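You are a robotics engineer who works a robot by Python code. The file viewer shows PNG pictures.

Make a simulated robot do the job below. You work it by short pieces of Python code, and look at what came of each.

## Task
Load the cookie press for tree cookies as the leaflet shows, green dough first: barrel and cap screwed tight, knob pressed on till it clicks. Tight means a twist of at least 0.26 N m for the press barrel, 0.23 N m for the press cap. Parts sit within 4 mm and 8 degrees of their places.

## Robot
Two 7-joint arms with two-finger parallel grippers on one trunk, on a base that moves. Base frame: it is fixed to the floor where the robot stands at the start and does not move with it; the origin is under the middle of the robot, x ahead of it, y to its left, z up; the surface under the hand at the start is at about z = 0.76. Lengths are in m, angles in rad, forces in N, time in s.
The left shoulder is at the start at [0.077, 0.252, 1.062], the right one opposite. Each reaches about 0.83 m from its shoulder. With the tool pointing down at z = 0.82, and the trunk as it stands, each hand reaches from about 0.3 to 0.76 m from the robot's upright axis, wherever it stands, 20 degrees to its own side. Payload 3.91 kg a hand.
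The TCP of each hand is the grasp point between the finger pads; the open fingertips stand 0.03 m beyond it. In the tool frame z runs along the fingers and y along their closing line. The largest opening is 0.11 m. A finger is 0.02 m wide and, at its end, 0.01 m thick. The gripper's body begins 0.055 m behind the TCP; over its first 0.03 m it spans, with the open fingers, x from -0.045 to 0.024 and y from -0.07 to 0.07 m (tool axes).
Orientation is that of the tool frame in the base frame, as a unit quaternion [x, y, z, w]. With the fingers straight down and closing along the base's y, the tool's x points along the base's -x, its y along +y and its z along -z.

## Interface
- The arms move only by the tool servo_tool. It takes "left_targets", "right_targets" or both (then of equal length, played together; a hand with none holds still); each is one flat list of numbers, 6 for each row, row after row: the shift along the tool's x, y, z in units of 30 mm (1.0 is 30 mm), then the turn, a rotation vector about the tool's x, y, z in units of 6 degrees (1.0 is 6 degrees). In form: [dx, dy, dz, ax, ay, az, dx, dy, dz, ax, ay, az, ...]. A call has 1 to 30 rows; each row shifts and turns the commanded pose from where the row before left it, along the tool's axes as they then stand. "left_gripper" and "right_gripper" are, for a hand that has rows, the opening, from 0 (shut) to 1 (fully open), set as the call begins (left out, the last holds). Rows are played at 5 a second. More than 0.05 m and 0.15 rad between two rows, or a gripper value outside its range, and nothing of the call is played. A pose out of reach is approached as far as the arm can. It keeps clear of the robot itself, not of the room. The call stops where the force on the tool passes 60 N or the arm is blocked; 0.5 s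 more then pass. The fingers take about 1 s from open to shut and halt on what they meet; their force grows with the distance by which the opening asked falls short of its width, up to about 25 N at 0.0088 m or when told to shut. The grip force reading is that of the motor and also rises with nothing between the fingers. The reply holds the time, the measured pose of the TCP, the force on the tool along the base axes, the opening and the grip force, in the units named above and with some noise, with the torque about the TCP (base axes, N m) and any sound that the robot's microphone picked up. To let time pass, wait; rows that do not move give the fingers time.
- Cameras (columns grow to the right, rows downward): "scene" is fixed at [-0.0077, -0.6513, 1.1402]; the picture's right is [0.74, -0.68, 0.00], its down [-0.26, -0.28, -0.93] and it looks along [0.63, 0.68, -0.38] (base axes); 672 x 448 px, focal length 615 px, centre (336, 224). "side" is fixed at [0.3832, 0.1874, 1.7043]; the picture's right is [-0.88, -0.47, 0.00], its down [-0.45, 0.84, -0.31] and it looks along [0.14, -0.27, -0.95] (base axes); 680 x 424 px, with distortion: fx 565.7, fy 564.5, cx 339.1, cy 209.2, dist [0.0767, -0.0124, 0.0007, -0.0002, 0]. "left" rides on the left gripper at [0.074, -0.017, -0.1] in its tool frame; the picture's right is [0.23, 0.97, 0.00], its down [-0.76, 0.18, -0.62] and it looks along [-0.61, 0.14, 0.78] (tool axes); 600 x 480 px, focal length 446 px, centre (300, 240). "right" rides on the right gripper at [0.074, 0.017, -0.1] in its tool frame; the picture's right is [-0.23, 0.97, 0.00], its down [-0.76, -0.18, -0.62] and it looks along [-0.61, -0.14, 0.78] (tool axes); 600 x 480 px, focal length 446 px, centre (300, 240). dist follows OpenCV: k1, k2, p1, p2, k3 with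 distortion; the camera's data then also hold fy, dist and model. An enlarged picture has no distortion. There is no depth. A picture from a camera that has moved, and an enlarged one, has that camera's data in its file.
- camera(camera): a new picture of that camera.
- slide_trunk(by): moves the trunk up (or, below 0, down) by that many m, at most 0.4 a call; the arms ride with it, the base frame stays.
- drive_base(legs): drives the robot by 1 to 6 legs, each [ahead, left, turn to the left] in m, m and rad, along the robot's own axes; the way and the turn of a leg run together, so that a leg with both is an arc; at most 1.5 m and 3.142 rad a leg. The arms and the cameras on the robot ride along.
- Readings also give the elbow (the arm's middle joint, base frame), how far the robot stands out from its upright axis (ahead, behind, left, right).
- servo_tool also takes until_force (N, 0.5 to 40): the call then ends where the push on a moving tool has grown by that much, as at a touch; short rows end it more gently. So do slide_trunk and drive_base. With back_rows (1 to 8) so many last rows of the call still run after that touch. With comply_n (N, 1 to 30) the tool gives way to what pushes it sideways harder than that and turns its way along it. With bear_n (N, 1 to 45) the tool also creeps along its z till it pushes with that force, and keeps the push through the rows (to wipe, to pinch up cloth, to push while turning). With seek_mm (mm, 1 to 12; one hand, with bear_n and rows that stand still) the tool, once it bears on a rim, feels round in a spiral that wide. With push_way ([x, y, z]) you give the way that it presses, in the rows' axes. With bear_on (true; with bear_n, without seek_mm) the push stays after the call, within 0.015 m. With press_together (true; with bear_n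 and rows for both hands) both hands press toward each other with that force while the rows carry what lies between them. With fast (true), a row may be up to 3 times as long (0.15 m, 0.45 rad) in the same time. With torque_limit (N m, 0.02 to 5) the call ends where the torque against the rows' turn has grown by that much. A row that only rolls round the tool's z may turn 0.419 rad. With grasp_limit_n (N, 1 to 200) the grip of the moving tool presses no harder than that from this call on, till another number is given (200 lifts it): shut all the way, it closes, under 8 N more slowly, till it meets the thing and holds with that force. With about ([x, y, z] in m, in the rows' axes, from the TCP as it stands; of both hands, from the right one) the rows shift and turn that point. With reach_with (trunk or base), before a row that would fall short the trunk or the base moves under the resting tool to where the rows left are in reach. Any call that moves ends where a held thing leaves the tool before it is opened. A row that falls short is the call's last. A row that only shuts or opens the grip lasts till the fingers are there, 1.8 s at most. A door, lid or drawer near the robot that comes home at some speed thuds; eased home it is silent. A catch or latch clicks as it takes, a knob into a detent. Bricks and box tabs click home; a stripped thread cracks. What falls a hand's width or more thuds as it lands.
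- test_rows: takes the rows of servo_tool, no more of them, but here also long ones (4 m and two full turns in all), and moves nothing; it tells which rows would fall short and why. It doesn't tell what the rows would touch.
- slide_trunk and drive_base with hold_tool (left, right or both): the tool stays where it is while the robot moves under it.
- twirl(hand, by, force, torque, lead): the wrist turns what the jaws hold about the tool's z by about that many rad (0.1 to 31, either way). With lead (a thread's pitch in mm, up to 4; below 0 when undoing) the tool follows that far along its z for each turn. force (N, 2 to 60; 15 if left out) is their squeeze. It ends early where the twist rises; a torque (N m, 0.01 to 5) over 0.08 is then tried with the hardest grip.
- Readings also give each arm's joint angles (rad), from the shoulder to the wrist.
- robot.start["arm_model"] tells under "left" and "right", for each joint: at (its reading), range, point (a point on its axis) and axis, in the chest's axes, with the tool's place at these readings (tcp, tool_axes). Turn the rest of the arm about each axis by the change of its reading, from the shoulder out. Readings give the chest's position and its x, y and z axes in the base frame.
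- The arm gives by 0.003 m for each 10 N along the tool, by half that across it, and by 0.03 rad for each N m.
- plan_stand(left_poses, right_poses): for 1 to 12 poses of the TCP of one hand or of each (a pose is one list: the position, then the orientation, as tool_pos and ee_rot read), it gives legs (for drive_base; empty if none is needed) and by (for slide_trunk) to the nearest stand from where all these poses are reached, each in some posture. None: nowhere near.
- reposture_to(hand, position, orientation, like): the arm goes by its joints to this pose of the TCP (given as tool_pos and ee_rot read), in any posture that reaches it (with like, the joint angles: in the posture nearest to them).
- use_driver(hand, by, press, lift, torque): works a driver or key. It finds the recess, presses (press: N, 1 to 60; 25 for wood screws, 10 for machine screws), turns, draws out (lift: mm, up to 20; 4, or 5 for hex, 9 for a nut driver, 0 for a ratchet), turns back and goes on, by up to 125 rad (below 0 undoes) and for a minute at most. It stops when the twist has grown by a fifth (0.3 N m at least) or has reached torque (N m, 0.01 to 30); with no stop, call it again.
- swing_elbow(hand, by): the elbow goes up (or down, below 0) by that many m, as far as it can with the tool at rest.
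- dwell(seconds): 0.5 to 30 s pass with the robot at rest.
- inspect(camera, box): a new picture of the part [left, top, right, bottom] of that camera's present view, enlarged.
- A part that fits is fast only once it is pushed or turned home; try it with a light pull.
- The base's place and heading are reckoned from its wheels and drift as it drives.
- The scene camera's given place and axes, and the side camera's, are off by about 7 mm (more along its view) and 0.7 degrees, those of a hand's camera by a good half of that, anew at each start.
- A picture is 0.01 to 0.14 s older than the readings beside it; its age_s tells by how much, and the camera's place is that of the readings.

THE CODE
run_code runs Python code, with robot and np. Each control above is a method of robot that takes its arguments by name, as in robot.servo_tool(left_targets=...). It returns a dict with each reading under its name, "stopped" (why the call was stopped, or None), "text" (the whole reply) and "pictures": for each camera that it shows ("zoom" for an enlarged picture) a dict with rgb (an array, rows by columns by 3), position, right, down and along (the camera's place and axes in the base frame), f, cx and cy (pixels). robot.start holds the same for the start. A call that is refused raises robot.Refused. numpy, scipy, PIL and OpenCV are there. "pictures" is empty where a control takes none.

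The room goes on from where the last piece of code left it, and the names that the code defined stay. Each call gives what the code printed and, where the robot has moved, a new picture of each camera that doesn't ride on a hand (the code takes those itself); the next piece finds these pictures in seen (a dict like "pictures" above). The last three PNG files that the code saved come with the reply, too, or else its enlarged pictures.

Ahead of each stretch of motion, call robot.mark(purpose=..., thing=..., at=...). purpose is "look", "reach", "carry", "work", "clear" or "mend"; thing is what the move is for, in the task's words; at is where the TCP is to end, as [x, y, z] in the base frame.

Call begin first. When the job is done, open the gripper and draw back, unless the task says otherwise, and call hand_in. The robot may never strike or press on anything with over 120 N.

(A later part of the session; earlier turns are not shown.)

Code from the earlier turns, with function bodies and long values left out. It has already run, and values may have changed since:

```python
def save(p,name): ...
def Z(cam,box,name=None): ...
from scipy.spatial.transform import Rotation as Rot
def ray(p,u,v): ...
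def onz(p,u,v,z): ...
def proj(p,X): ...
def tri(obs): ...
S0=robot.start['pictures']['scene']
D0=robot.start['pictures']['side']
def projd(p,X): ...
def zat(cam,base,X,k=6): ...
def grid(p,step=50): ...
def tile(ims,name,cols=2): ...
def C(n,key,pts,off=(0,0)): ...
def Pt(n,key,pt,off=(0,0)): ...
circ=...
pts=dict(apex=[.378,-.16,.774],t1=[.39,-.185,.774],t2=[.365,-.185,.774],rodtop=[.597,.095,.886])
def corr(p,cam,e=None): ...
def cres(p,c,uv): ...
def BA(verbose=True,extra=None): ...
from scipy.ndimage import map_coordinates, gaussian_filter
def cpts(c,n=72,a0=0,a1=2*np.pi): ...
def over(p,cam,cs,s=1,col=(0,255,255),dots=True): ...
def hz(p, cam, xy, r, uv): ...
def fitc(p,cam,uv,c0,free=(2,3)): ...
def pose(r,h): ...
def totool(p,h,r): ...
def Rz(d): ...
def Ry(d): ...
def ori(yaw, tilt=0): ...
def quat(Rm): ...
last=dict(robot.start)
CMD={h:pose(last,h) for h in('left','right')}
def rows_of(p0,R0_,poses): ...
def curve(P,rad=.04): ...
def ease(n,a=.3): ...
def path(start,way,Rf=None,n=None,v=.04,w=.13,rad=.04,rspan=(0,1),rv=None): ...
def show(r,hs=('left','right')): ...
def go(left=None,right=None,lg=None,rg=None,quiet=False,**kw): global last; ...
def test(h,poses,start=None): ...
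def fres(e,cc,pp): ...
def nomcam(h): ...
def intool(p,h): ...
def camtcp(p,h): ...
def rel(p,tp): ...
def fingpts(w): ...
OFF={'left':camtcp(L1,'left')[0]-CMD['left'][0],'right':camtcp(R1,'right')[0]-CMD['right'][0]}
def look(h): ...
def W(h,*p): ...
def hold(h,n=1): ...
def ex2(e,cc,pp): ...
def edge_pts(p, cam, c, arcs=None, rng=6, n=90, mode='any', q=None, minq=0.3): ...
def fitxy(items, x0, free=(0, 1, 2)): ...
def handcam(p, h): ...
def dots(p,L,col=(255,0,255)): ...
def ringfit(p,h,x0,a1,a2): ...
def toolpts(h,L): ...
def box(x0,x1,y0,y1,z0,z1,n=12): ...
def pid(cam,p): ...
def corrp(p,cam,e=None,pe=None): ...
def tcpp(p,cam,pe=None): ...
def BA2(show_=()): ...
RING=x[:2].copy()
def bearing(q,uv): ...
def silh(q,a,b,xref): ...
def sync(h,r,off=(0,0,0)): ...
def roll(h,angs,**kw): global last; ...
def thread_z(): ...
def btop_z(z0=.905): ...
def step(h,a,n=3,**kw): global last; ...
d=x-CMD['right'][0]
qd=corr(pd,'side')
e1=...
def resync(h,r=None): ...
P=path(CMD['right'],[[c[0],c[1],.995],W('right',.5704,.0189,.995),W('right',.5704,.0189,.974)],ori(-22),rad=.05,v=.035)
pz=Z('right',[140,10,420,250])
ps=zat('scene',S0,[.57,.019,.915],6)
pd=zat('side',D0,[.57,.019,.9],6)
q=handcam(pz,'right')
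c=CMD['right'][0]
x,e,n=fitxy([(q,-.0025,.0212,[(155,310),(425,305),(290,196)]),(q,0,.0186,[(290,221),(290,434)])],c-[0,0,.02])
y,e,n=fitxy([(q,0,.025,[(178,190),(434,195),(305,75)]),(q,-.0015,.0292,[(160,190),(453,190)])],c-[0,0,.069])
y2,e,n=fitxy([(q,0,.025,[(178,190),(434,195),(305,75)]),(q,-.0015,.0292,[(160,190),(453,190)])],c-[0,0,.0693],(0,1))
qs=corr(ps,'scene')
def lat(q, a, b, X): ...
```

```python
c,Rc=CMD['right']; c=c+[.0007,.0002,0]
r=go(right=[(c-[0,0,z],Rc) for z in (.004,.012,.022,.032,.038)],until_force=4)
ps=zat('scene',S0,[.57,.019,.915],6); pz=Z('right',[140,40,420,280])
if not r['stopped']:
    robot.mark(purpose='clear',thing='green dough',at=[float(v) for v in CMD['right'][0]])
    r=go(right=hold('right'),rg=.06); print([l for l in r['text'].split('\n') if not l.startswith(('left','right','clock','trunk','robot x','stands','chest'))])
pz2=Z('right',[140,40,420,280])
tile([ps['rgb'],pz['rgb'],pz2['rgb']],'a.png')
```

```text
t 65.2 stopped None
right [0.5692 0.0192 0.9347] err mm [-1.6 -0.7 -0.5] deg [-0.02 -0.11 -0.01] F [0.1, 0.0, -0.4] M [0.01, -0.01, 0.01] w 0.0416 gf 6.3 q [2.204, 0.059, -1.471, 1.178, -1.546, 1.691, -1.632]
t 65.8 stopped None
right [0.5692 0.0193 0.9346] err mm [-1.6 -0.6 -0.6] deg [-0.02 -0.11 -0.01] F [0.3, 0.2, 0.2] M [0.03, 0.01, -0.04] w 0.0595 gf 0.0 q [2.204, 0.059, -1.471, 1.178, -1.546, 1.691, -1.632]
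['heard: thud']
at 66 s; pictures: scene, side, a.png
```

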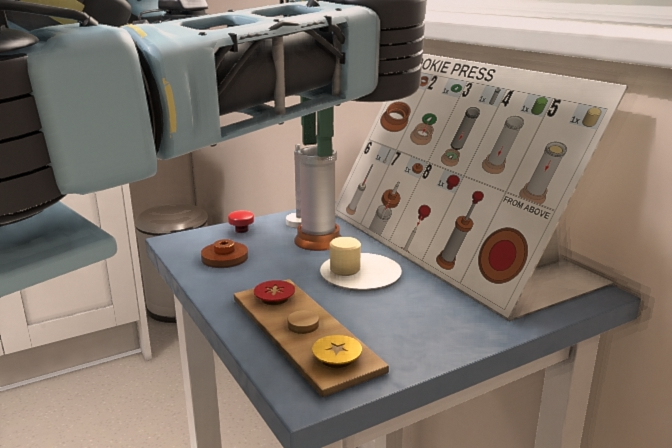

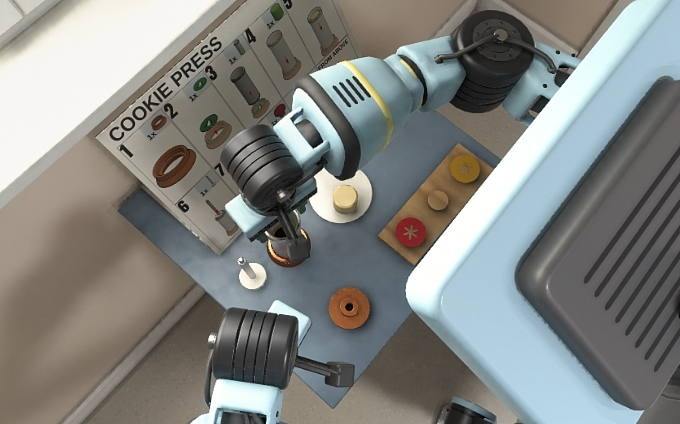

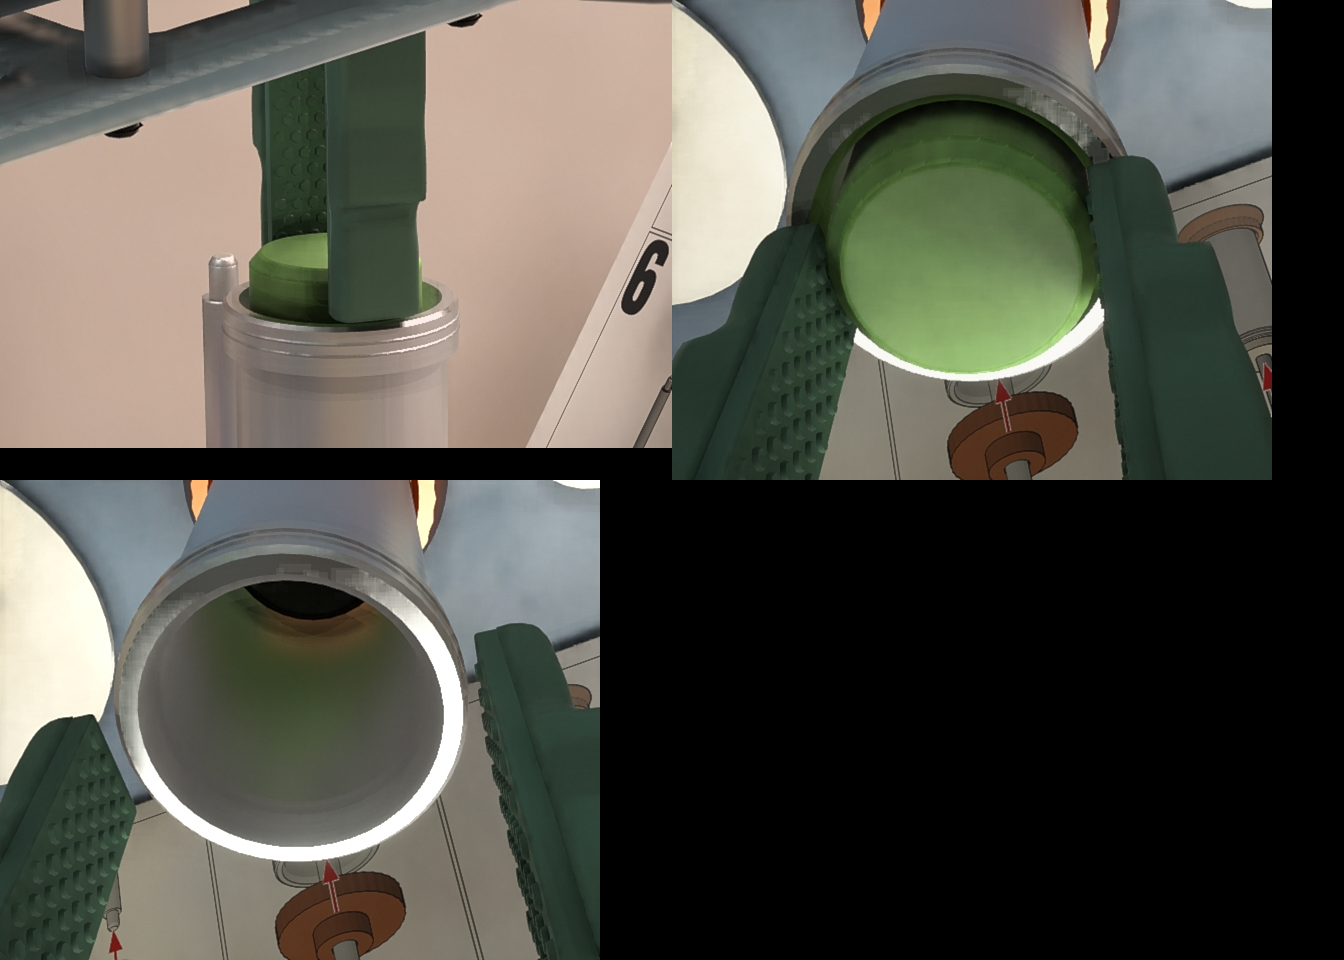

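```python
q=handcam(pz2,'right'); c=CMD['right'][0]
y,e,n=fitxy([(q,0,.025,[(138,228),(444,235),(292,100),(295,367)])],c-[0,0,.031]); print('mouth',y,(y-c)*1e3,e)
x,e,n=fitxy([(q,0,.0212,[(310,139),(260,123)])],np.r_[y[:2],.82],(2,)); print('green top below rim',x[2]-y[2],e)
MCMD=y[:2].copy()
yd=circ['ydt']
robot.mark(purpose='reach',thing='yellow dough',at=[float(yd[0]),float(yd[1]),0.828])
OFF['right']=np.array([-.0003,-.001,.0004])
P=path(CMD['right'],[[c[0],c[1],.962],W('right',yd[0],yd[1],.955),W('right',yd[0],yd[1],yd[2]+.02)],rad=.04,v=.035)
r=go(right=P); R17=look('right')
pz=Z('right',[160,70,400,262]); pd=zat('side',D0,[.57,.019,.88],6)
tile([pz['rgb'],pd['rgb']],'a.png')
```

```text
mouth [0.5717 0.0186 0.9021] [  0.9322  -1.3418 -33.101 ] 1.2
green top below rim -0.09619813743431604 0.82
t 68.2 stopped None
right [ 0.5204 -0.0935  0.8273] err mm [-0.6 -1.1 -0.4] deg [ 0.   -0.   -0.01] F [0.3, 0.4, 0.9] M [-0.01, 0.02, 0.01] w 0.0595 gf 0.0 q [2.021, 0.454, -1.552, 1.676, -1.676, 1.552, -1.534]
right camTCP [ 0.5222 -0.0937  0.8286] OFF [ 1.2 -1.3  0.9] rot err [-0.   -0.15 -0.09]
at 68 s; pictures: scene, side, a.png
```

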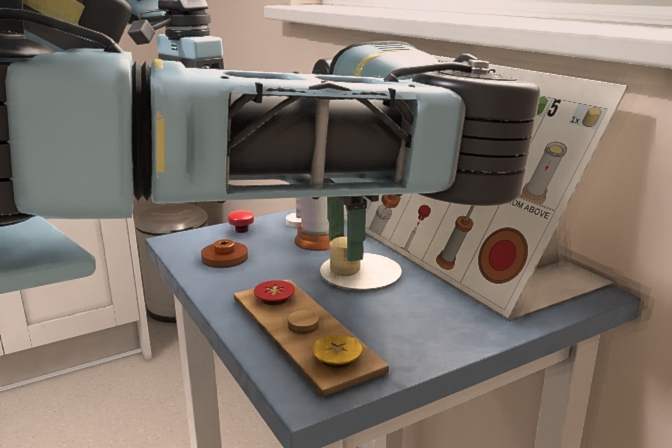

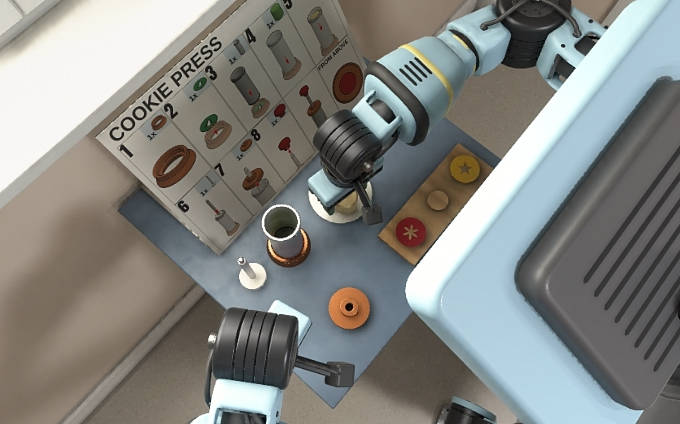

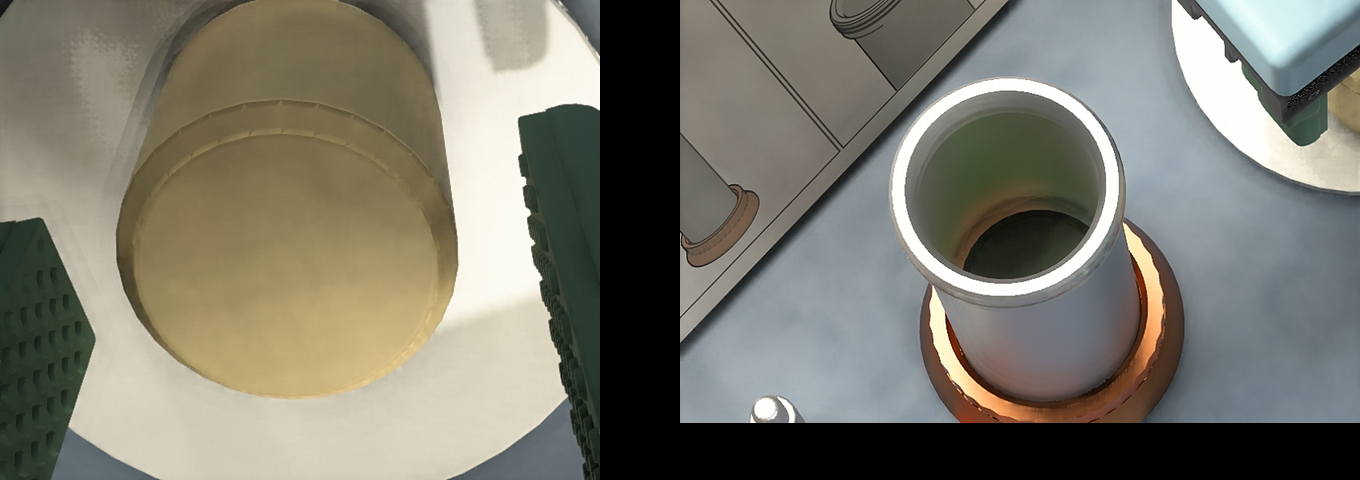

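```python
qd=corr(pd,'side'); print('green top',fitxy([(qd,-.0025,.0212,[(367,210),(310,232)])],[.5706,.0187,.82],(2,)))
r=go(right=hold('right'),rg=0,grasp_limit_n=6)
assert .039<r['right_grip_width']<.044
robot.mark(purpose='carry',thing='yellow dough',at=[.5704,.0189,0.936])
c=CMD['right'][0]; M=np.array([.5712,.0196])
P=path(CMD['right'],[[c[0],c[1],.995],[*M,.995],[*M,.9735]],ori(-22),rad=.05,v=.035)
r=go(right=P); R18=look('right')
pz=Z('right',[140,10,420,250]); ps=zat('scene',S0,[.57,.019,.915],6)
tile([pz['rgb'],ps['rgb']],'a.png')
```

```text
green top (array([0.5706, 0.0187, 0.8064]), np.float64(1.94), 2)
t 69.8 stopped None
right [ 0.5203 -0.0935  0.8273] err mm [-0.7 -1.1 -0.4] deg [-0.02 -0.11 -0.01] F [-0.2, -0.2, -0.3] M [0.0, -0.03, 0.02] w 0.0415 gf 6.7 q [2.021, 0.454, -1.552, 1.677, -1.677, 1.552, -1.534]
t 72.4 stopped None
right [0.5719 0.0199 0.9732] err mm [ 0.7  0.3 -0.3] deg [-0.02 -0.11 -0.01] F [0.7, 0.0, -0.8] M [-0.01, 0.03, 0.0] w 0.0417 gf 6.4 q [2.265, 0.04, -1.445, 1.127, -1.51, 1.745, -1.656]
right camTCP [0.5722 0.019  0.9722] OFF [ 1.  -0.6 -1.3] rot err [-0.08  0.01 -0.12]
at 72 s; pictures: scene, side, a.png
```

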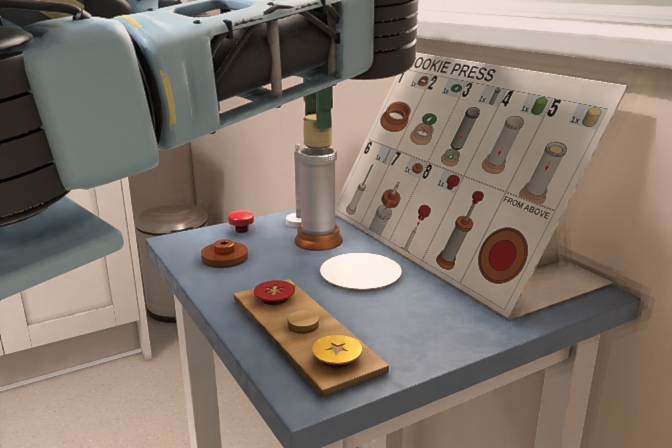

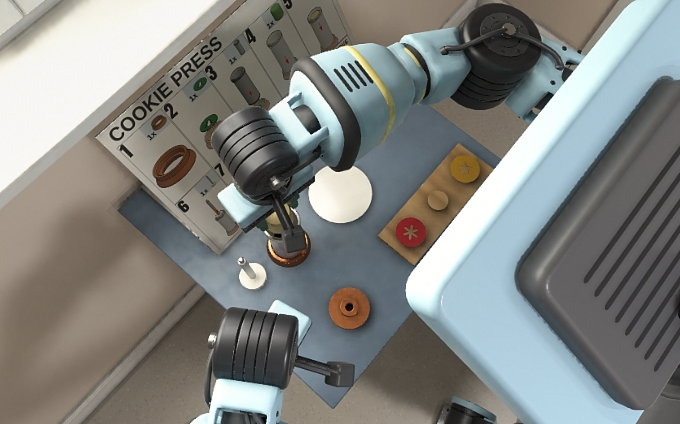

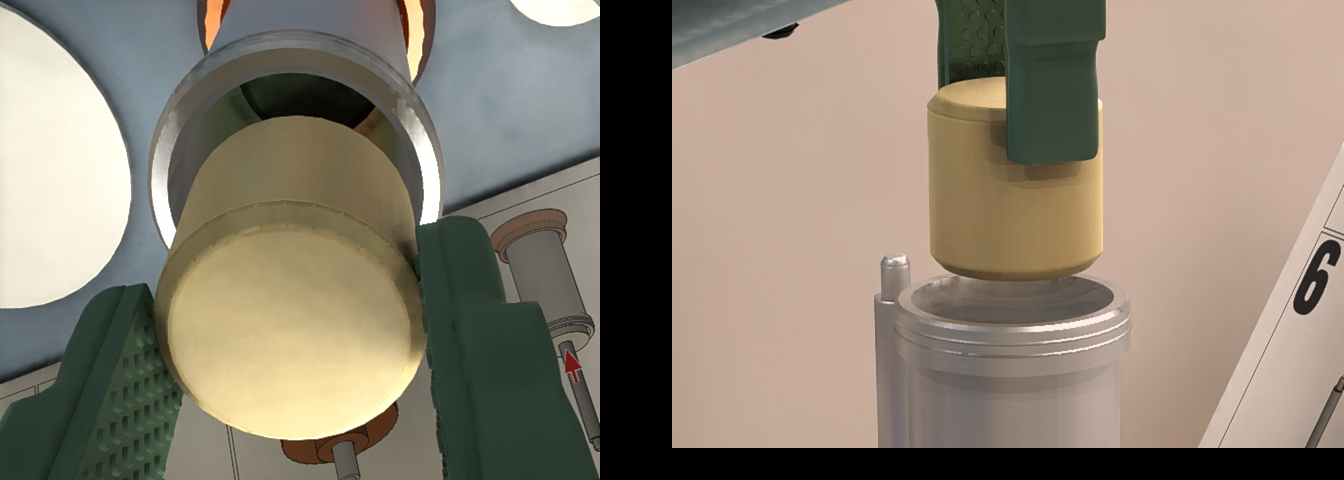

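```python
q=handcam(pz,'right'); c=CMD['right'][0]
x,e,n=fitxy([(q,-.0025,.0212,[(155,315),(426,310),(288,200)]),(q,0,.0186,[(290,226),(290,439)])],c-[0,0,.0198],(0,1)); print('dough',(x-c)*1e3,e)
y,e,n=fitxy([(q,0,.025,[(167,185),(424,190),(296,67)]),(q,-.0015,.0292,[(149,185),(444,185)])],c-[0,0,.0698],(0,1)); print('mouth',(y-c)*1e3,e)
qs=corr(ps,'scene'); print('scene dough',lat(qs,(258,250),(431,250),RING)*1e3,'barrel',lat(qs,(222,318),(461,318),RING)*1e3)
d=y-x; print(d)
assert np.linalg.norm(d[:2])<.004
c=c+[.8*d[0],.8*d[1],0]; Rc=CMD['right'][1]
r=go(right=[(c-[0,0,z],Rc) for z in (.003,.011,.022,.032,.0382)],until_force=4)
ps=zat('scene',S0,[.57,.019,.915],6); pz=Z('right',[140,40,420,280])
if not r['stopped']:
    robot.mark(purpose='clear',thing='yellow dough',at=[float(v) for v in CMD['right'][0]])
    r=go(right=hold('right'),rg=.075); print([l for l in r['text'].split('\n') if not l.startswith(('left','right','clock','trunk','robot x','stands','chest'))])
pz2=Z('right',[140,40,420,280])
tile([ps['rgb'],pz['rgb'],pz2['rgb']],'a.png')
```

```text
dough [ -0.1915   0.1576 -19.8   ] 1.2
mouth [ -2.0003  -0.2867 -69.8   ] 0.24
scene dough 1.0222212771256396 barrel 0.006763877157207441
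[-0.0018 -0.0004 -0.05  ]
t 74.4 stopped None
right [0.5687 0.0192 0.9361] err mm [-1.1 -0.   0.8] deg [-0.02 -0.11 -0.01] F [0.1, -0.3, 0.1] M [-0.02, 0.02, -0.01] w 0.0417 gf 6.8 q [2.204, 0.063, -1.475, 1.185, -1.545, 1.689, -1.628]
t 75.2 stopped None
right [0.5687 0.0192 0.9361] err mm [-1.1 -0.   0.8] deg [-0.02 -0.11 -0.01] F [-0.8, -0.1, 0.7] M [-0.02, -0.02, 0.01] w 0.0744 gf 0.0 q [2.204, 0.063, -1.475, 1.185, -1.545, 1.689, -1.628]
[]
at 75 s; pictures: scene, side, a.png
```

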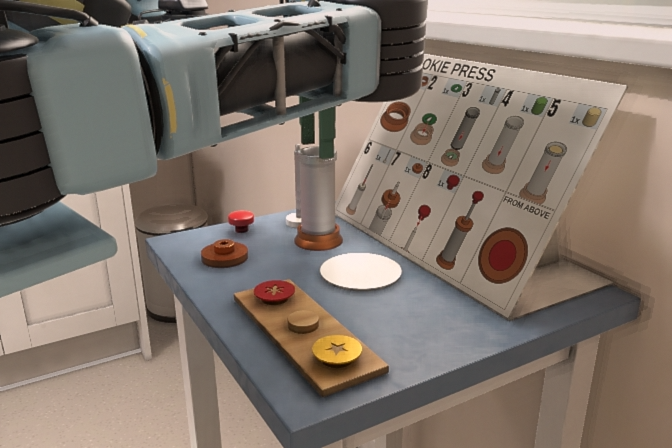

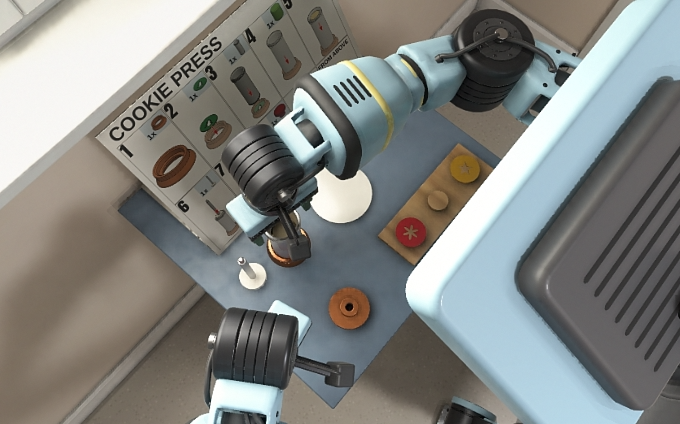

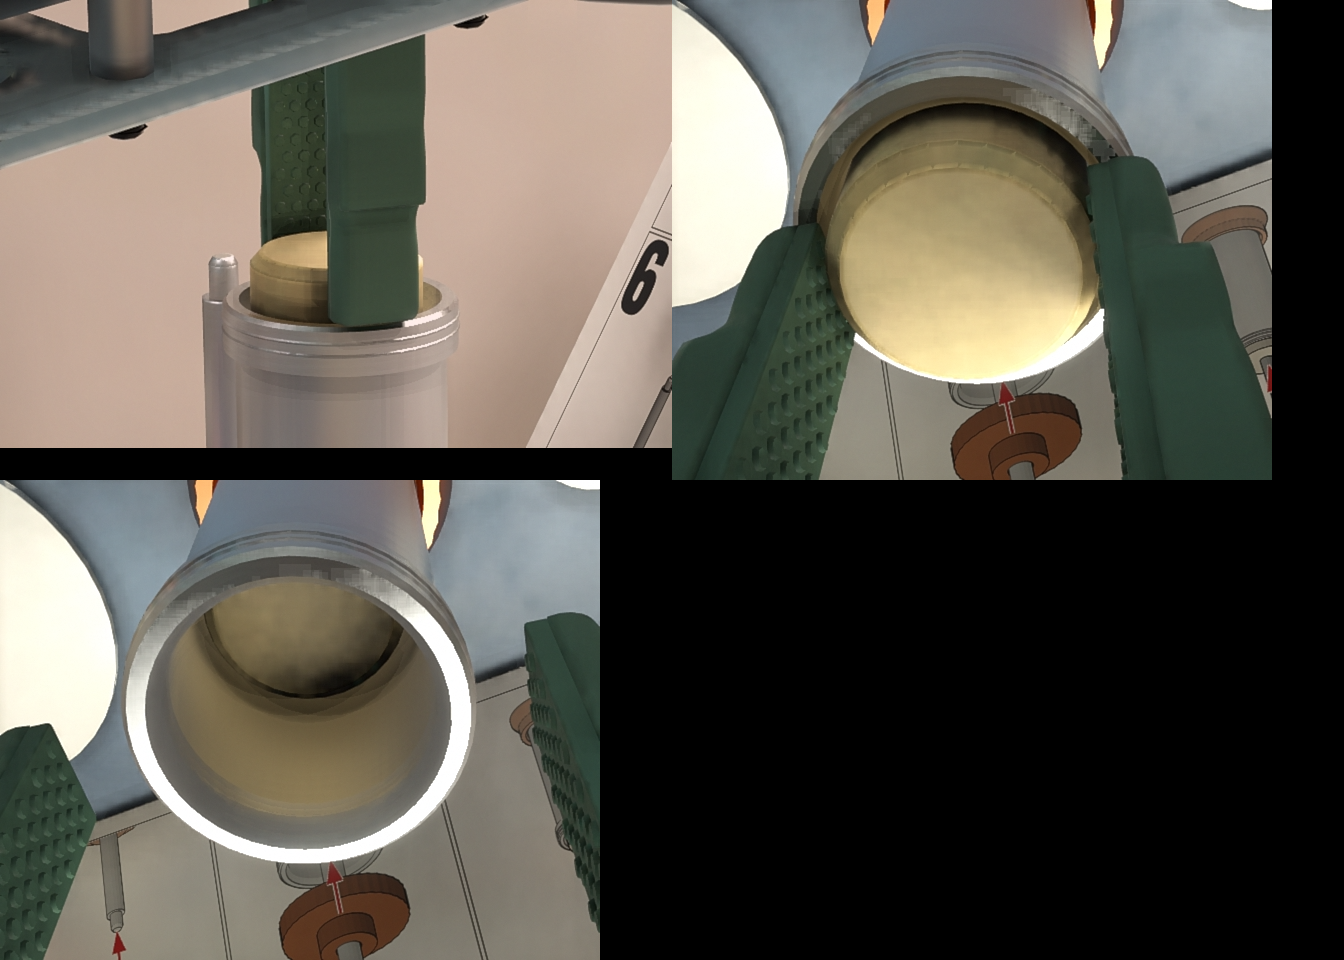

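```python
from scipy.spatial import cKDTree
def vol(x0,x1,y0,y1,z0,z1,s=.006):
    f=lambda a,b:np.linspace(a,b,max(2,int(abs(b-a)/s)+2)); return np.array(np.meshgrid(f(x0,x1),f(y0,y1),f(z0,z1))).reshape(3,-1).T
def handpts(h,w):
    s=1 if h=='right' else -1; e=max(.062,w/2+.016)
    P=[vol(-.01,.01,w/2,w/2+.011,.03,.01),vol(-.012,.012,w/2,w/2+.015,.01,-.055),vol(-.01,.01,-w/2,-w/2-.011,.03,.01),vol(-.012,.012,-w/2,-w/2-.015,.01,-.055),
       vol(-.024,.024,-e,e,-.055,-.115,.01),vol(-.046,-.024,-.018,.018,-.055,-.095),vol(.058,.097,s*.017-.018,s*.017+.018,-.085,-.125),vol(.03,.09,0,s*.02,-.12,-.15)]
    c=vol(-.055,.055,-.055,.055,-.115,-.25,.012); P.append(c[np.hypot(c[:,0],c[:,1])<.056]); return np.vstack(P)
nL=np.array([.979,-.203]); 
OB=dict(barrel=[.5704,.019,.904,.0292],rod=[.5937,.0948,.8963,.006],piston=[.5937,.0948,.772,.0225],cap=[.4272,.0641,.773,.034],boss=[.4272,.0641,.785,.015],knob=[.511,.139,.786,.0225],red=[.396,-.097,.782,.026])
def clear(h,poses,w,skip=()):
    H=handpts(h,w); o={}
    for p,Rm in poses:
        X=p+H@Rm.T
        for n,(x,y,z,r_) in OB.items():
            if n in skip: continue
            a=np.hypot(X[:,0]-x,X[:,1]-y)-r_; b=X[:,2]-z; dd=np.where((a>0)&(b>0),np.hypot(a,b),np.maximum(a,b)).min(); o[n]=min(o.get(n,9),dd)
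        o['table']=min(o.get('table',9),X[:,2].min()-.761)
        o['leaflet']=min(o.get('leaflet',9),((-(X[:,:2]-[.663,.092])@nL)*.85+(X[:,2]-.762)*.527).min())
    return {k:round(float(v),3) for k,v in o.items()}
def pad(A,B):
    n=max(len(A),len(B)); return A+[A[-1]]*(n-len(A)),B+[B[-1]]*(n-len(B))
def between(PL,PR,wl,wr):
    PL,PR=pad(PL,PR); HL,HR=handpts('left',wl),handpts('right',wr)
    return np.round([cKDTree(a+HL@A.T).query(b+HR@B.T)[0].min() for (a,A),(b,B) in zip(PL,PR)],3)
def test2(PL,PR):
    PL,PR=pad(PL,PR); return robot.test_rows(left_targets=rows_of(*CMD['left'],PL),right_targets=rows_of(*CMD['right'],PR))['text']
RR=ori(72,68); RG=np.array([.5704,.019,.826])-RR[:,2]*.014
OFF['right']=np.array([0,-.0008,.0005])
c=CMD['right'][0]
PR=path(CMD['right'],[[c[0]-.004,c[1]-.015,.958],[.535,-.09,.95],W('right',RG-RR[:,2]*.085),W('right',RG)],RR,rad=.04,v=.03,rspan=(.05,.72))
resync('left'); OFF['left']=np.array([0,-.0008,.0015]); rod=pts['rodtop']
PL=hold('left',12)+path(CMD['left'],[W('left',rod[0],rod[1],.965),W('left',rod[0],rod[1],.882)],ori(-30),rad=.04,v=.03,rspan=(0,.7))
print(len(PR),len(PL)); print(clear('right',PR,.075)); print(clear('left',PL,.032)); print(between(PL,PR,.032,.075)); print(test2(PL,PR))
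capP=[(np.array([.4272,.0641,z]),ori(-30)) for z in(.81,.86)]; print(between(capP,[PR[-1]],.05,.052),clear('left',capP,.05))
```

```text
29 22
{'barrel': 0.008, 'rod': 0.027, 'piston': 0.066, 'cap': 0.077, 'boss': 0.088, 'knob': 0.077, 'red': 0.069, 'table': 0.012, 'leaflet': 0.048}
{'barrel': 0.018, 'rod': 0.009, 'piston': 0.079, 'cap': 0.135, 'boss': 0.145, 'knob': 0.089, 'red': 0.232, 'table': 0.09, 'leaflet': 0.09}
[0.04  0.042 0.045 0.053 0.068 0.087 0.097 0.108 0.123 0.14  0.155 0.164 0.168 0.162 0.153 0.139 0.13  0.125 0.116 0.104 0.092 0.082 0.073 0.065
 0.058 0.053 0.05  0.048 0.047]
every row is in reach
[0.053 0.067] {'barrel': 0.071, 'rod': 0.109, 'piston': 0.117, 'cap': 0.007, 'boss': 0.01, 'knob': 0.05, 'red': 0.098, 'table': 0.019, 'leaflet': 0.183}
at 75 s; pictures: scene, side
```

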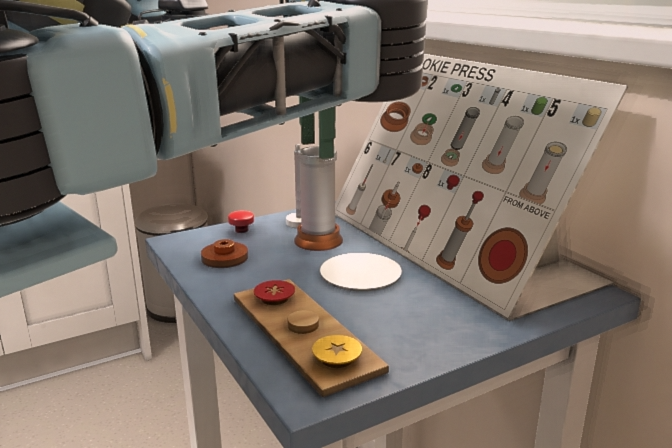

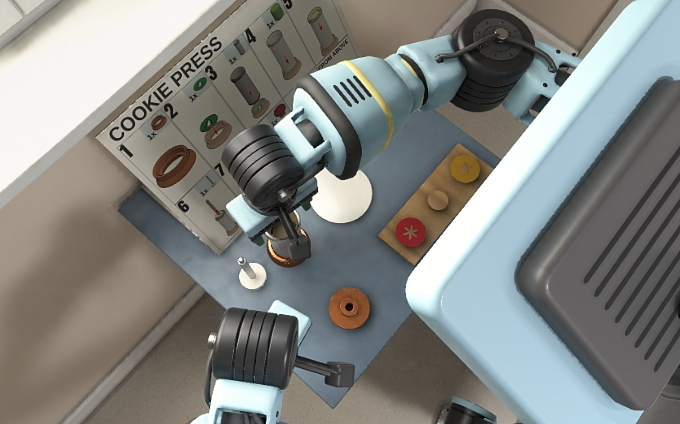

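```python
RR=ori(68,64); RG=np.array([.5704,.019,.833])-RR[:,2]*.014
PR=path(CMD['right'],[[c[0]-.004,c[1]-.015,.96],[.535,-.09,.95],W('right',RG-RR[:,2]*.085),W('right',RG)],RR,rad=.04,v=.035,w=.145,rspan=(0,.8))
PL=hold('left',10)+path(CMD['left'],[W('left',rod[0],rod[1],.965),W('left',rod[0],rod[1],.882)],ori(-30),rad=.04,v=.03,rspan=(0,.7))
print(len(PR),len(PL)); cr=clear('right',PR,.075); print(cr); print(clear('left',PL,.032)); bt=between(PL,PR,.032,.075); print(bt); t=test2(PL,PR); print(t)
if t.startswith('every') and min(cr.values())>.005 and bt.min()>.03:
    robot.mark(purpose='reach',thing='plunger (left hand) and press barrel to steady it (right hand)',at=[float(rod[0]),float(rod[1]),0.882])
    r=go(left=PL,right=PR,lg=.032)
    L19=look('left'); R19=look('right')
    pd=zat('side',D0,[.565,.0,.85],3); ps=zat('scene',S0,[.58,.05,.85],3)
    tile([L19['rgb'],R19['rgb'],pd['rgb'],ps['rgb']],'a.png')
```

```text
21 20
{'barrel': 0.008, 'rod': 0.028, 'piston': 0.069, 'cap': 0.081, 'boss': 0.091, 'knob': 0.077, 'red': 0.062, 'table': 0.028, 'leaflet': 0.051}
{'barrel': 0.018, 'rod': 0.009, 'piston': 0.079, 'cap': 0.135, 'boss': 0.145, 'knob': 0.089, 'red': 0.232, 'table': 0.09, 'leaflet': 0.09}
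[0.042 0.049 0.063 0.083 0.094 0.109 0.129 0.148 0.164 0.174 0.174 0.166 0.145 0.128 0.119 0.108 0.086 0.064 0.049 0.043 0.042]
every row is in reach
t 80.1 stopped None
left [0.5959 0.096  0.8825] err mm [2.2 0.4 2. ] deg [0.06 0.22 0.45] F [0.9, 0.8, -1.1] M [-0.02, 0.02, 0.02] w 0.0322 gf 0.0 q [2.114, 0.337, -1.508, 1.319, 1.543, -1.623, 0.464]
right [0.5645 0.0085 0.8387] err mm [-1.2  0.4  0.1] deg [-0.21 -0.11  0.09] F [-0.5, -0.3, -0.8] M [-0.01, 0.05, -0.02] w 0.0744 gf 0.1 q [2.1, 0.56, -1.95, 1.745, -1.953, 0.075, -2.855]
left camTCP [0.5958 0.0946 0.8831] OFF [ 2.1 -1.   2.6] rot err [-0.01  0.29  0.34]
right camTCP [0.5642 0.0076 0.8401] OFF [-1.5 -0.5  1.5] rot err [-0.24 -0.16  0.23]
at 80 s; pictures: scene, side, a.png
```

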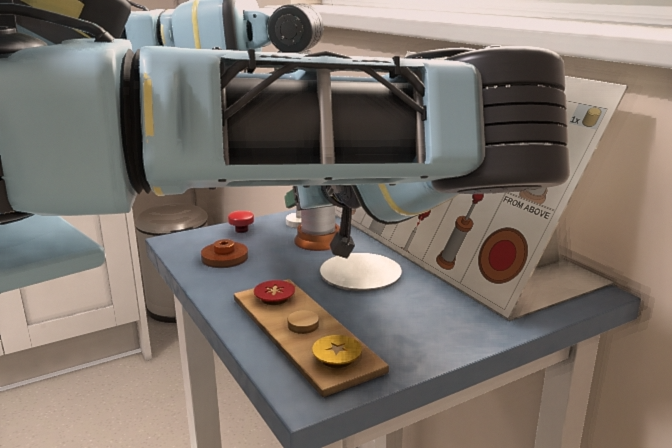

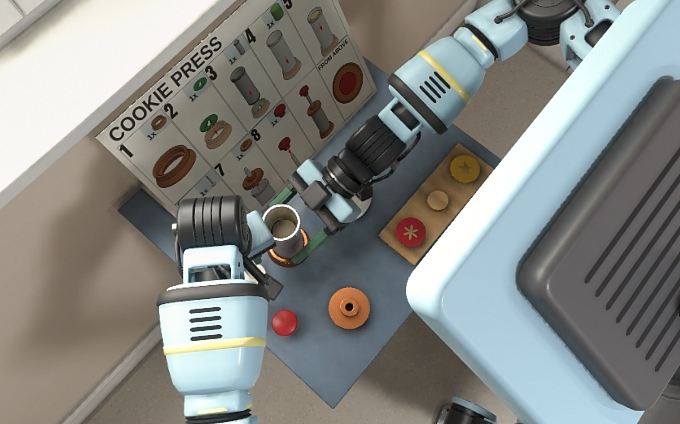

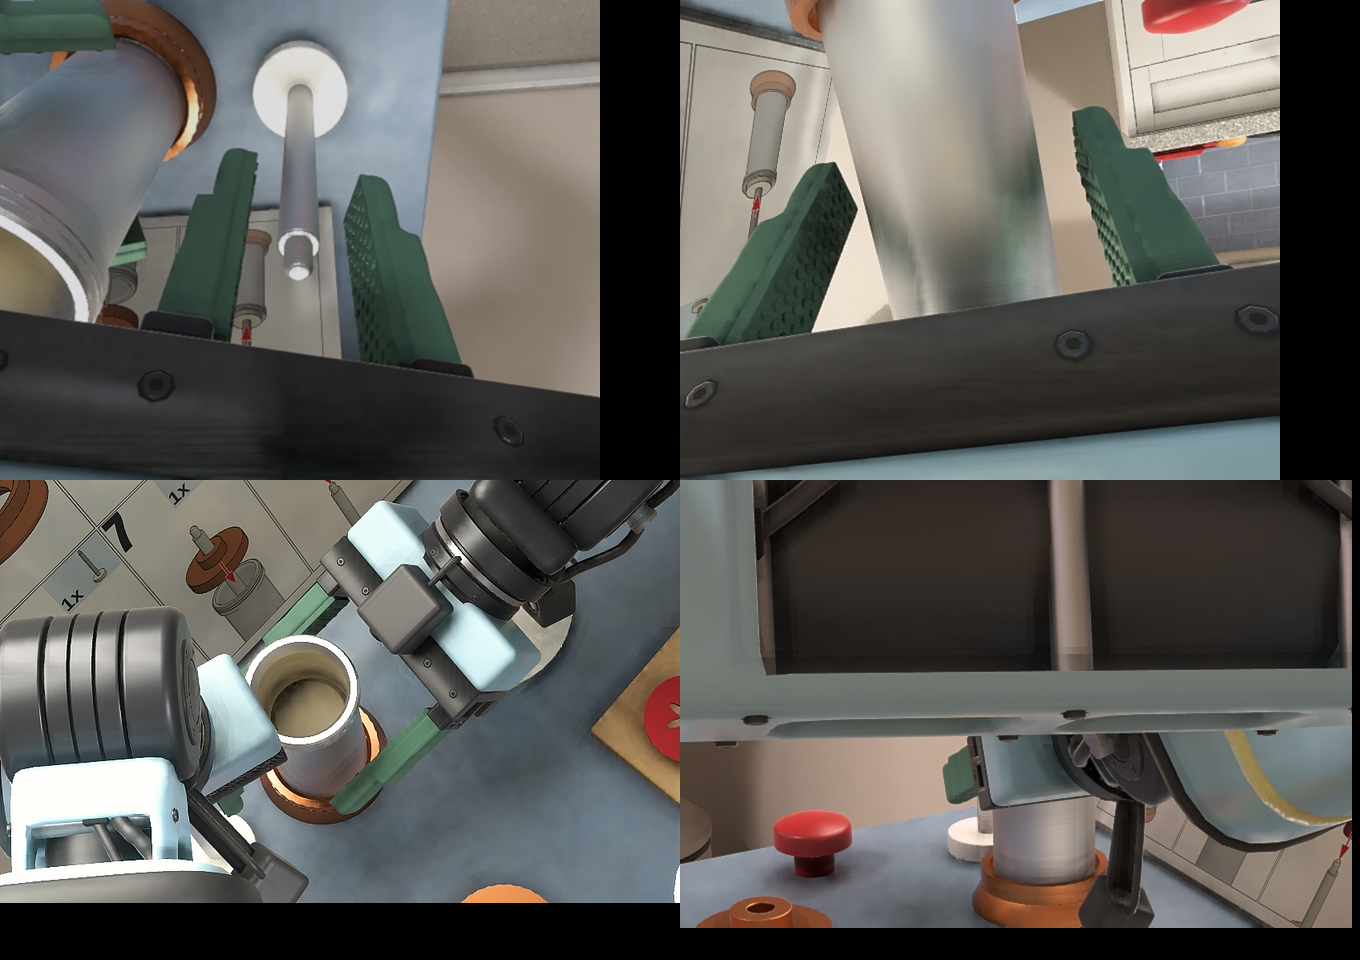

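```python
pr=Z('right',[100,20,420,276]); q=handcam(pr,'right')
def side_edges(p,q,xy,r_,zs,rng=14):
    im=gaussian_filter(p['rgb'].astype(float),(1,1,0)); out={1:[],-1:[]}
    v=np.array(xy)-q['position'][:2]; D=np.linalg.norm(v); a0=np.arctan2(v[1],v[0]); h=np.arcsin(r_/D)
    for s in(1,-1):
        t=q['position'][:2]+np.sqrt(D*D-r_*r_)*np.array([np.cos(a0+s*h),np.sin(a0+s*h)])
        for z in zs:
            u,w=proj(q,[*t,z]); ss=np.arange(-rng,rng,.25)
            if not(rng<u<im.shape[1]-rng and 0<w<im.shape[0]-1): continue
            pr_=np.stack([map_coordinates(im[:,:,k],[np.full(len(ss),w),u+ss],order=1) for k in range(3)],1); g=np.linalg.norm(np.gradient(pr_,axis=0),axis=1); out[s].append((u+ss[g.argmax()],w))
    b1,b2=[np.median([bearing(q,uv) for uv in out[s]]) for s in(1,-1)]; m=(b1+b2)/2; D2=r_/np.sin((b1-b2)/2)
    return q['position'][:2]+D2*np.array([np.cos(m),np.sin(m)]),out[1]+out[-1]
xy,ee=side_edges(pr,q,[.5715,.0195],.0262,np.linspace(.795,.835,12)); print('barrel in cmd frame',xy)
gp=CMD['right'][0]+RR[:,2]*.014; db=np.r_[xy,gp[2]]-gp; print('offset tool',RR.T@db*1e3)
pl=Z('left',[180,35,420,290]); ql=handcam(pl,'left'); c=CMD['left'][0]
x=np.array([c[0]-.002,c[1],.7695])
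for rng in(10,5,3):
    e1=edge_pts(pl,'left',[*x,.0224],[(130,200),(340,50)],q=ql,rng=rng); x,e,n=fitxy([(ql,0,.0224,e1)],x,(0,1))
print('piston',(x-c)*1e3,e,n)
tile([dots(pr,[ee]),dots(pl,[e1,proj(ql,cpts([x[0],x[1],x[2]+.1135,.006],20))])],'a.png')
```

```text
barrel in cmd frame [0.5707 0.0202]
offset tool [-0.2182 -0.0948  0.4473]
piston [  -1.7577   -0.561  -111.    ] 0.26 36
at 80 s; pictures: a.png
```

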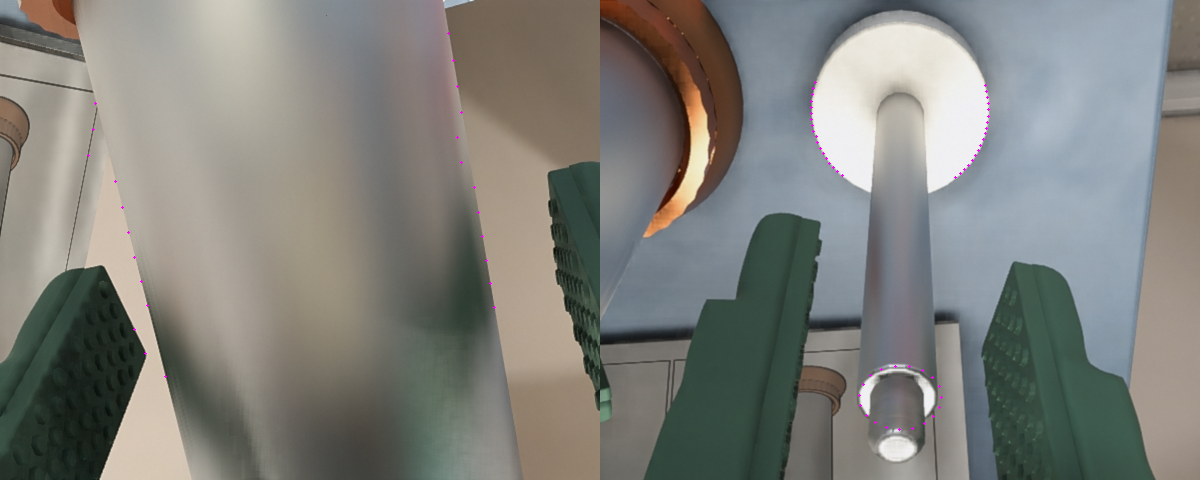

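```python
Rl=Rot.from_rotvec(np.radians([-.03,-.25,0])).as_matrix()@CMD['left'][1]
r=go(left=[(CMD['left'][0]+[-.0017,-.0008,0],Rl)]*2); CMD['left']=(CMD['left'][0],ori(-30))
r=go(left=hold('left'),right=hold('right'),lg=0,rg=0,grasp_limit_n=20)
L20=look('left'); R20=look('right')
pl=Z('left',[180,35,420,290]); ql=handcam(pl,'left'); c=CMD['left'][0]
x=np.array([c[0],c[1],.7695])
for rng in(10,5,3):
    e1=edge_pts(pl,'left',[*x,.0224],[(130,200),(340,50)],q=ql,rng=rng); x,e,n=fitxy([(ql,0,.0224,e1)],x,(0,1))
print('piston',(x-c)*1e3,e,n); PREL=CMD['left'][1].T@(x-c)
pd=zat('side',D0,[.57,.019,.88],6); qd=corr(pd,'side'); y=np.r_[RING,.904]
for rng in (8,4):
    e2=edge_pts(pd,'side',[*y,.025],[(200,100)],rng=rng,mode=(1,1,1)); y,e,n=fitxy([(qd,0,.025,e2)],y,(0,1))
print('mouth',y,e,n)
tile([dots(pd,[e2]),dots(pl,[e1,proj(ql,cpts([x[0],x[1],x[2]+.1135,.006],20))])],'a.png')
```

```text
t 80.9 stopped None
left [0.5926 0.0956 0.8815] err mm [0.6 0.8 1. ] deg [-0.03  0.03  0.09] F [0.0, -0.3, -0.3] M [0.01, 0.04, 0.01] w 0.0322 gf 0.1 q [2.114, 0.344, -1.508, 1.339, 1.536, -1.618, 0.471]
t 82.1 stopped None
left [0.5927 0.0952 0.8816] err mm [0.7 0.4 1.1] deg [-0.03 -0.11  0.2 ] F [-0.3, -0.7, 0.3] M [0.03, 0.03, 0.0] w 0.0114 gf 15.9 q [2.114, 0.342, -1.508, 1.337, 1.536, -1.62, 0.473]
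right [0.5645 0.0083 0.8387] err mm [-1.2  0.2  0.1] deg [-0.08 -0.02  0.06] F [0.7, -0.3, 0.2] M [0.04, -0.01, 0.02] w 0.0518 gf 19.2 q [2.101, 0.56, -1.951, 1.745, -1.951, 0.075, -2.855]
left camTCP [0.5944 0.0949 0.8822] OFF [2.4 0.1 1.7] rot err [ 0.01 -0.19  0.17]
right camTCP [0.5642 0.0075 0.8401] OFF [-1.5 -0.7  1.5] rot err [-0.19 -0.09  0.22]
piston [  -0.7906    0.2862 -111.    ] 0.29 36
mouth [0.5706 0.0188 0.904 ] 0.28 65
at 82 s; pictures: scene, side, a.png
```

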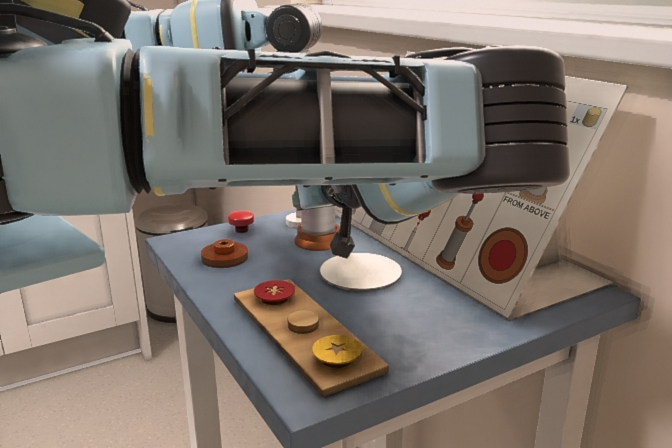

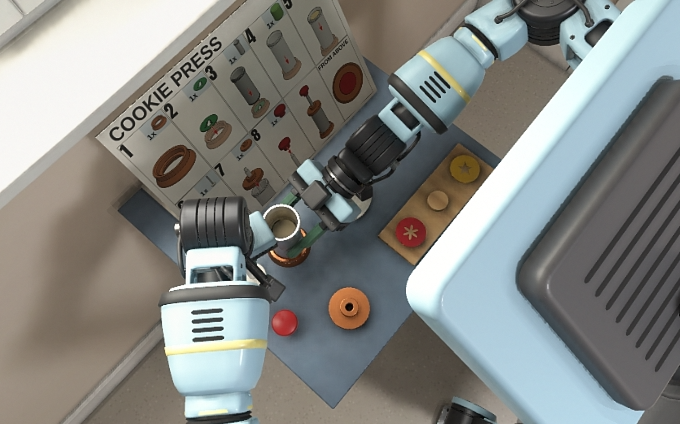

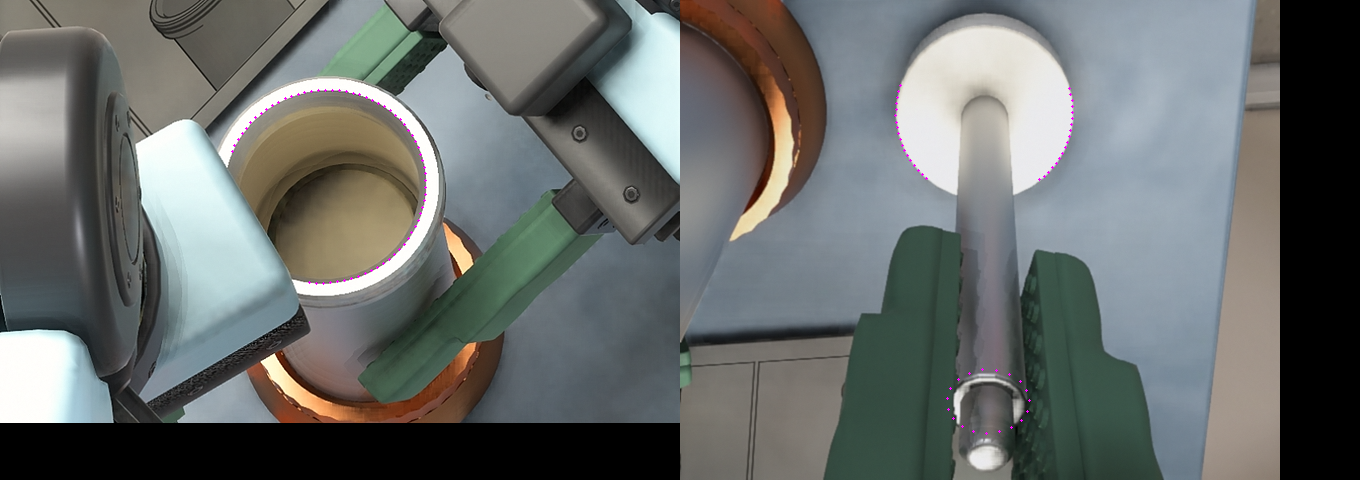

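```python
robot.mark(purpose='carry',thing='plunger',at=[.5705,.0189,0.98])
OFF['left']=np.array([.0008,-.0003,.0013])
c=CMD['left'][0]
P=path(CMD['left'],[[c[0],c[1],1.05],W('left',.5711,.0187,1.05),W('left',.5711,.0187,1.031)],rad=.03,v=.035)
t=robot.test_rows(left_targets=rows_of(*CMD['left'],P))['text']; print(t,len(P))
if t.startswith('every'):
    r=go(left=P); L21=look('left')
    pl=Z('left',[220,10,390,146]); pd=zat('side',D0,[.57,.019,.9],6); ps=zat('scene',S0,[.57,.019,.92],4)
    tile([L21['rgb'],pl['rgb'],pd['rgb'],ps['rgb']],'a.png')
```

```text
every row is in reach 10
t 84.5 stopped None
left [0.5713 0.0208 1.0314] err mm [1.  1.8 1.7] deg [-0.17 -0.19  0.2 ] F [0.5, -0.2, 0.0] M [0.02, 0.0, 0.0] w 0.0113 gf 16.0 q [2.402, 0.131, -1.478, 1.157, 1.761, -1.789, 0.539]
left camTCP [0.5715 0.0189 1.033 ] OFF [ 1.2 -0.1  3.3] rot err [ 0.03 -0.06  0.14]
at 85 s; pictures: scene, side, a.png
```

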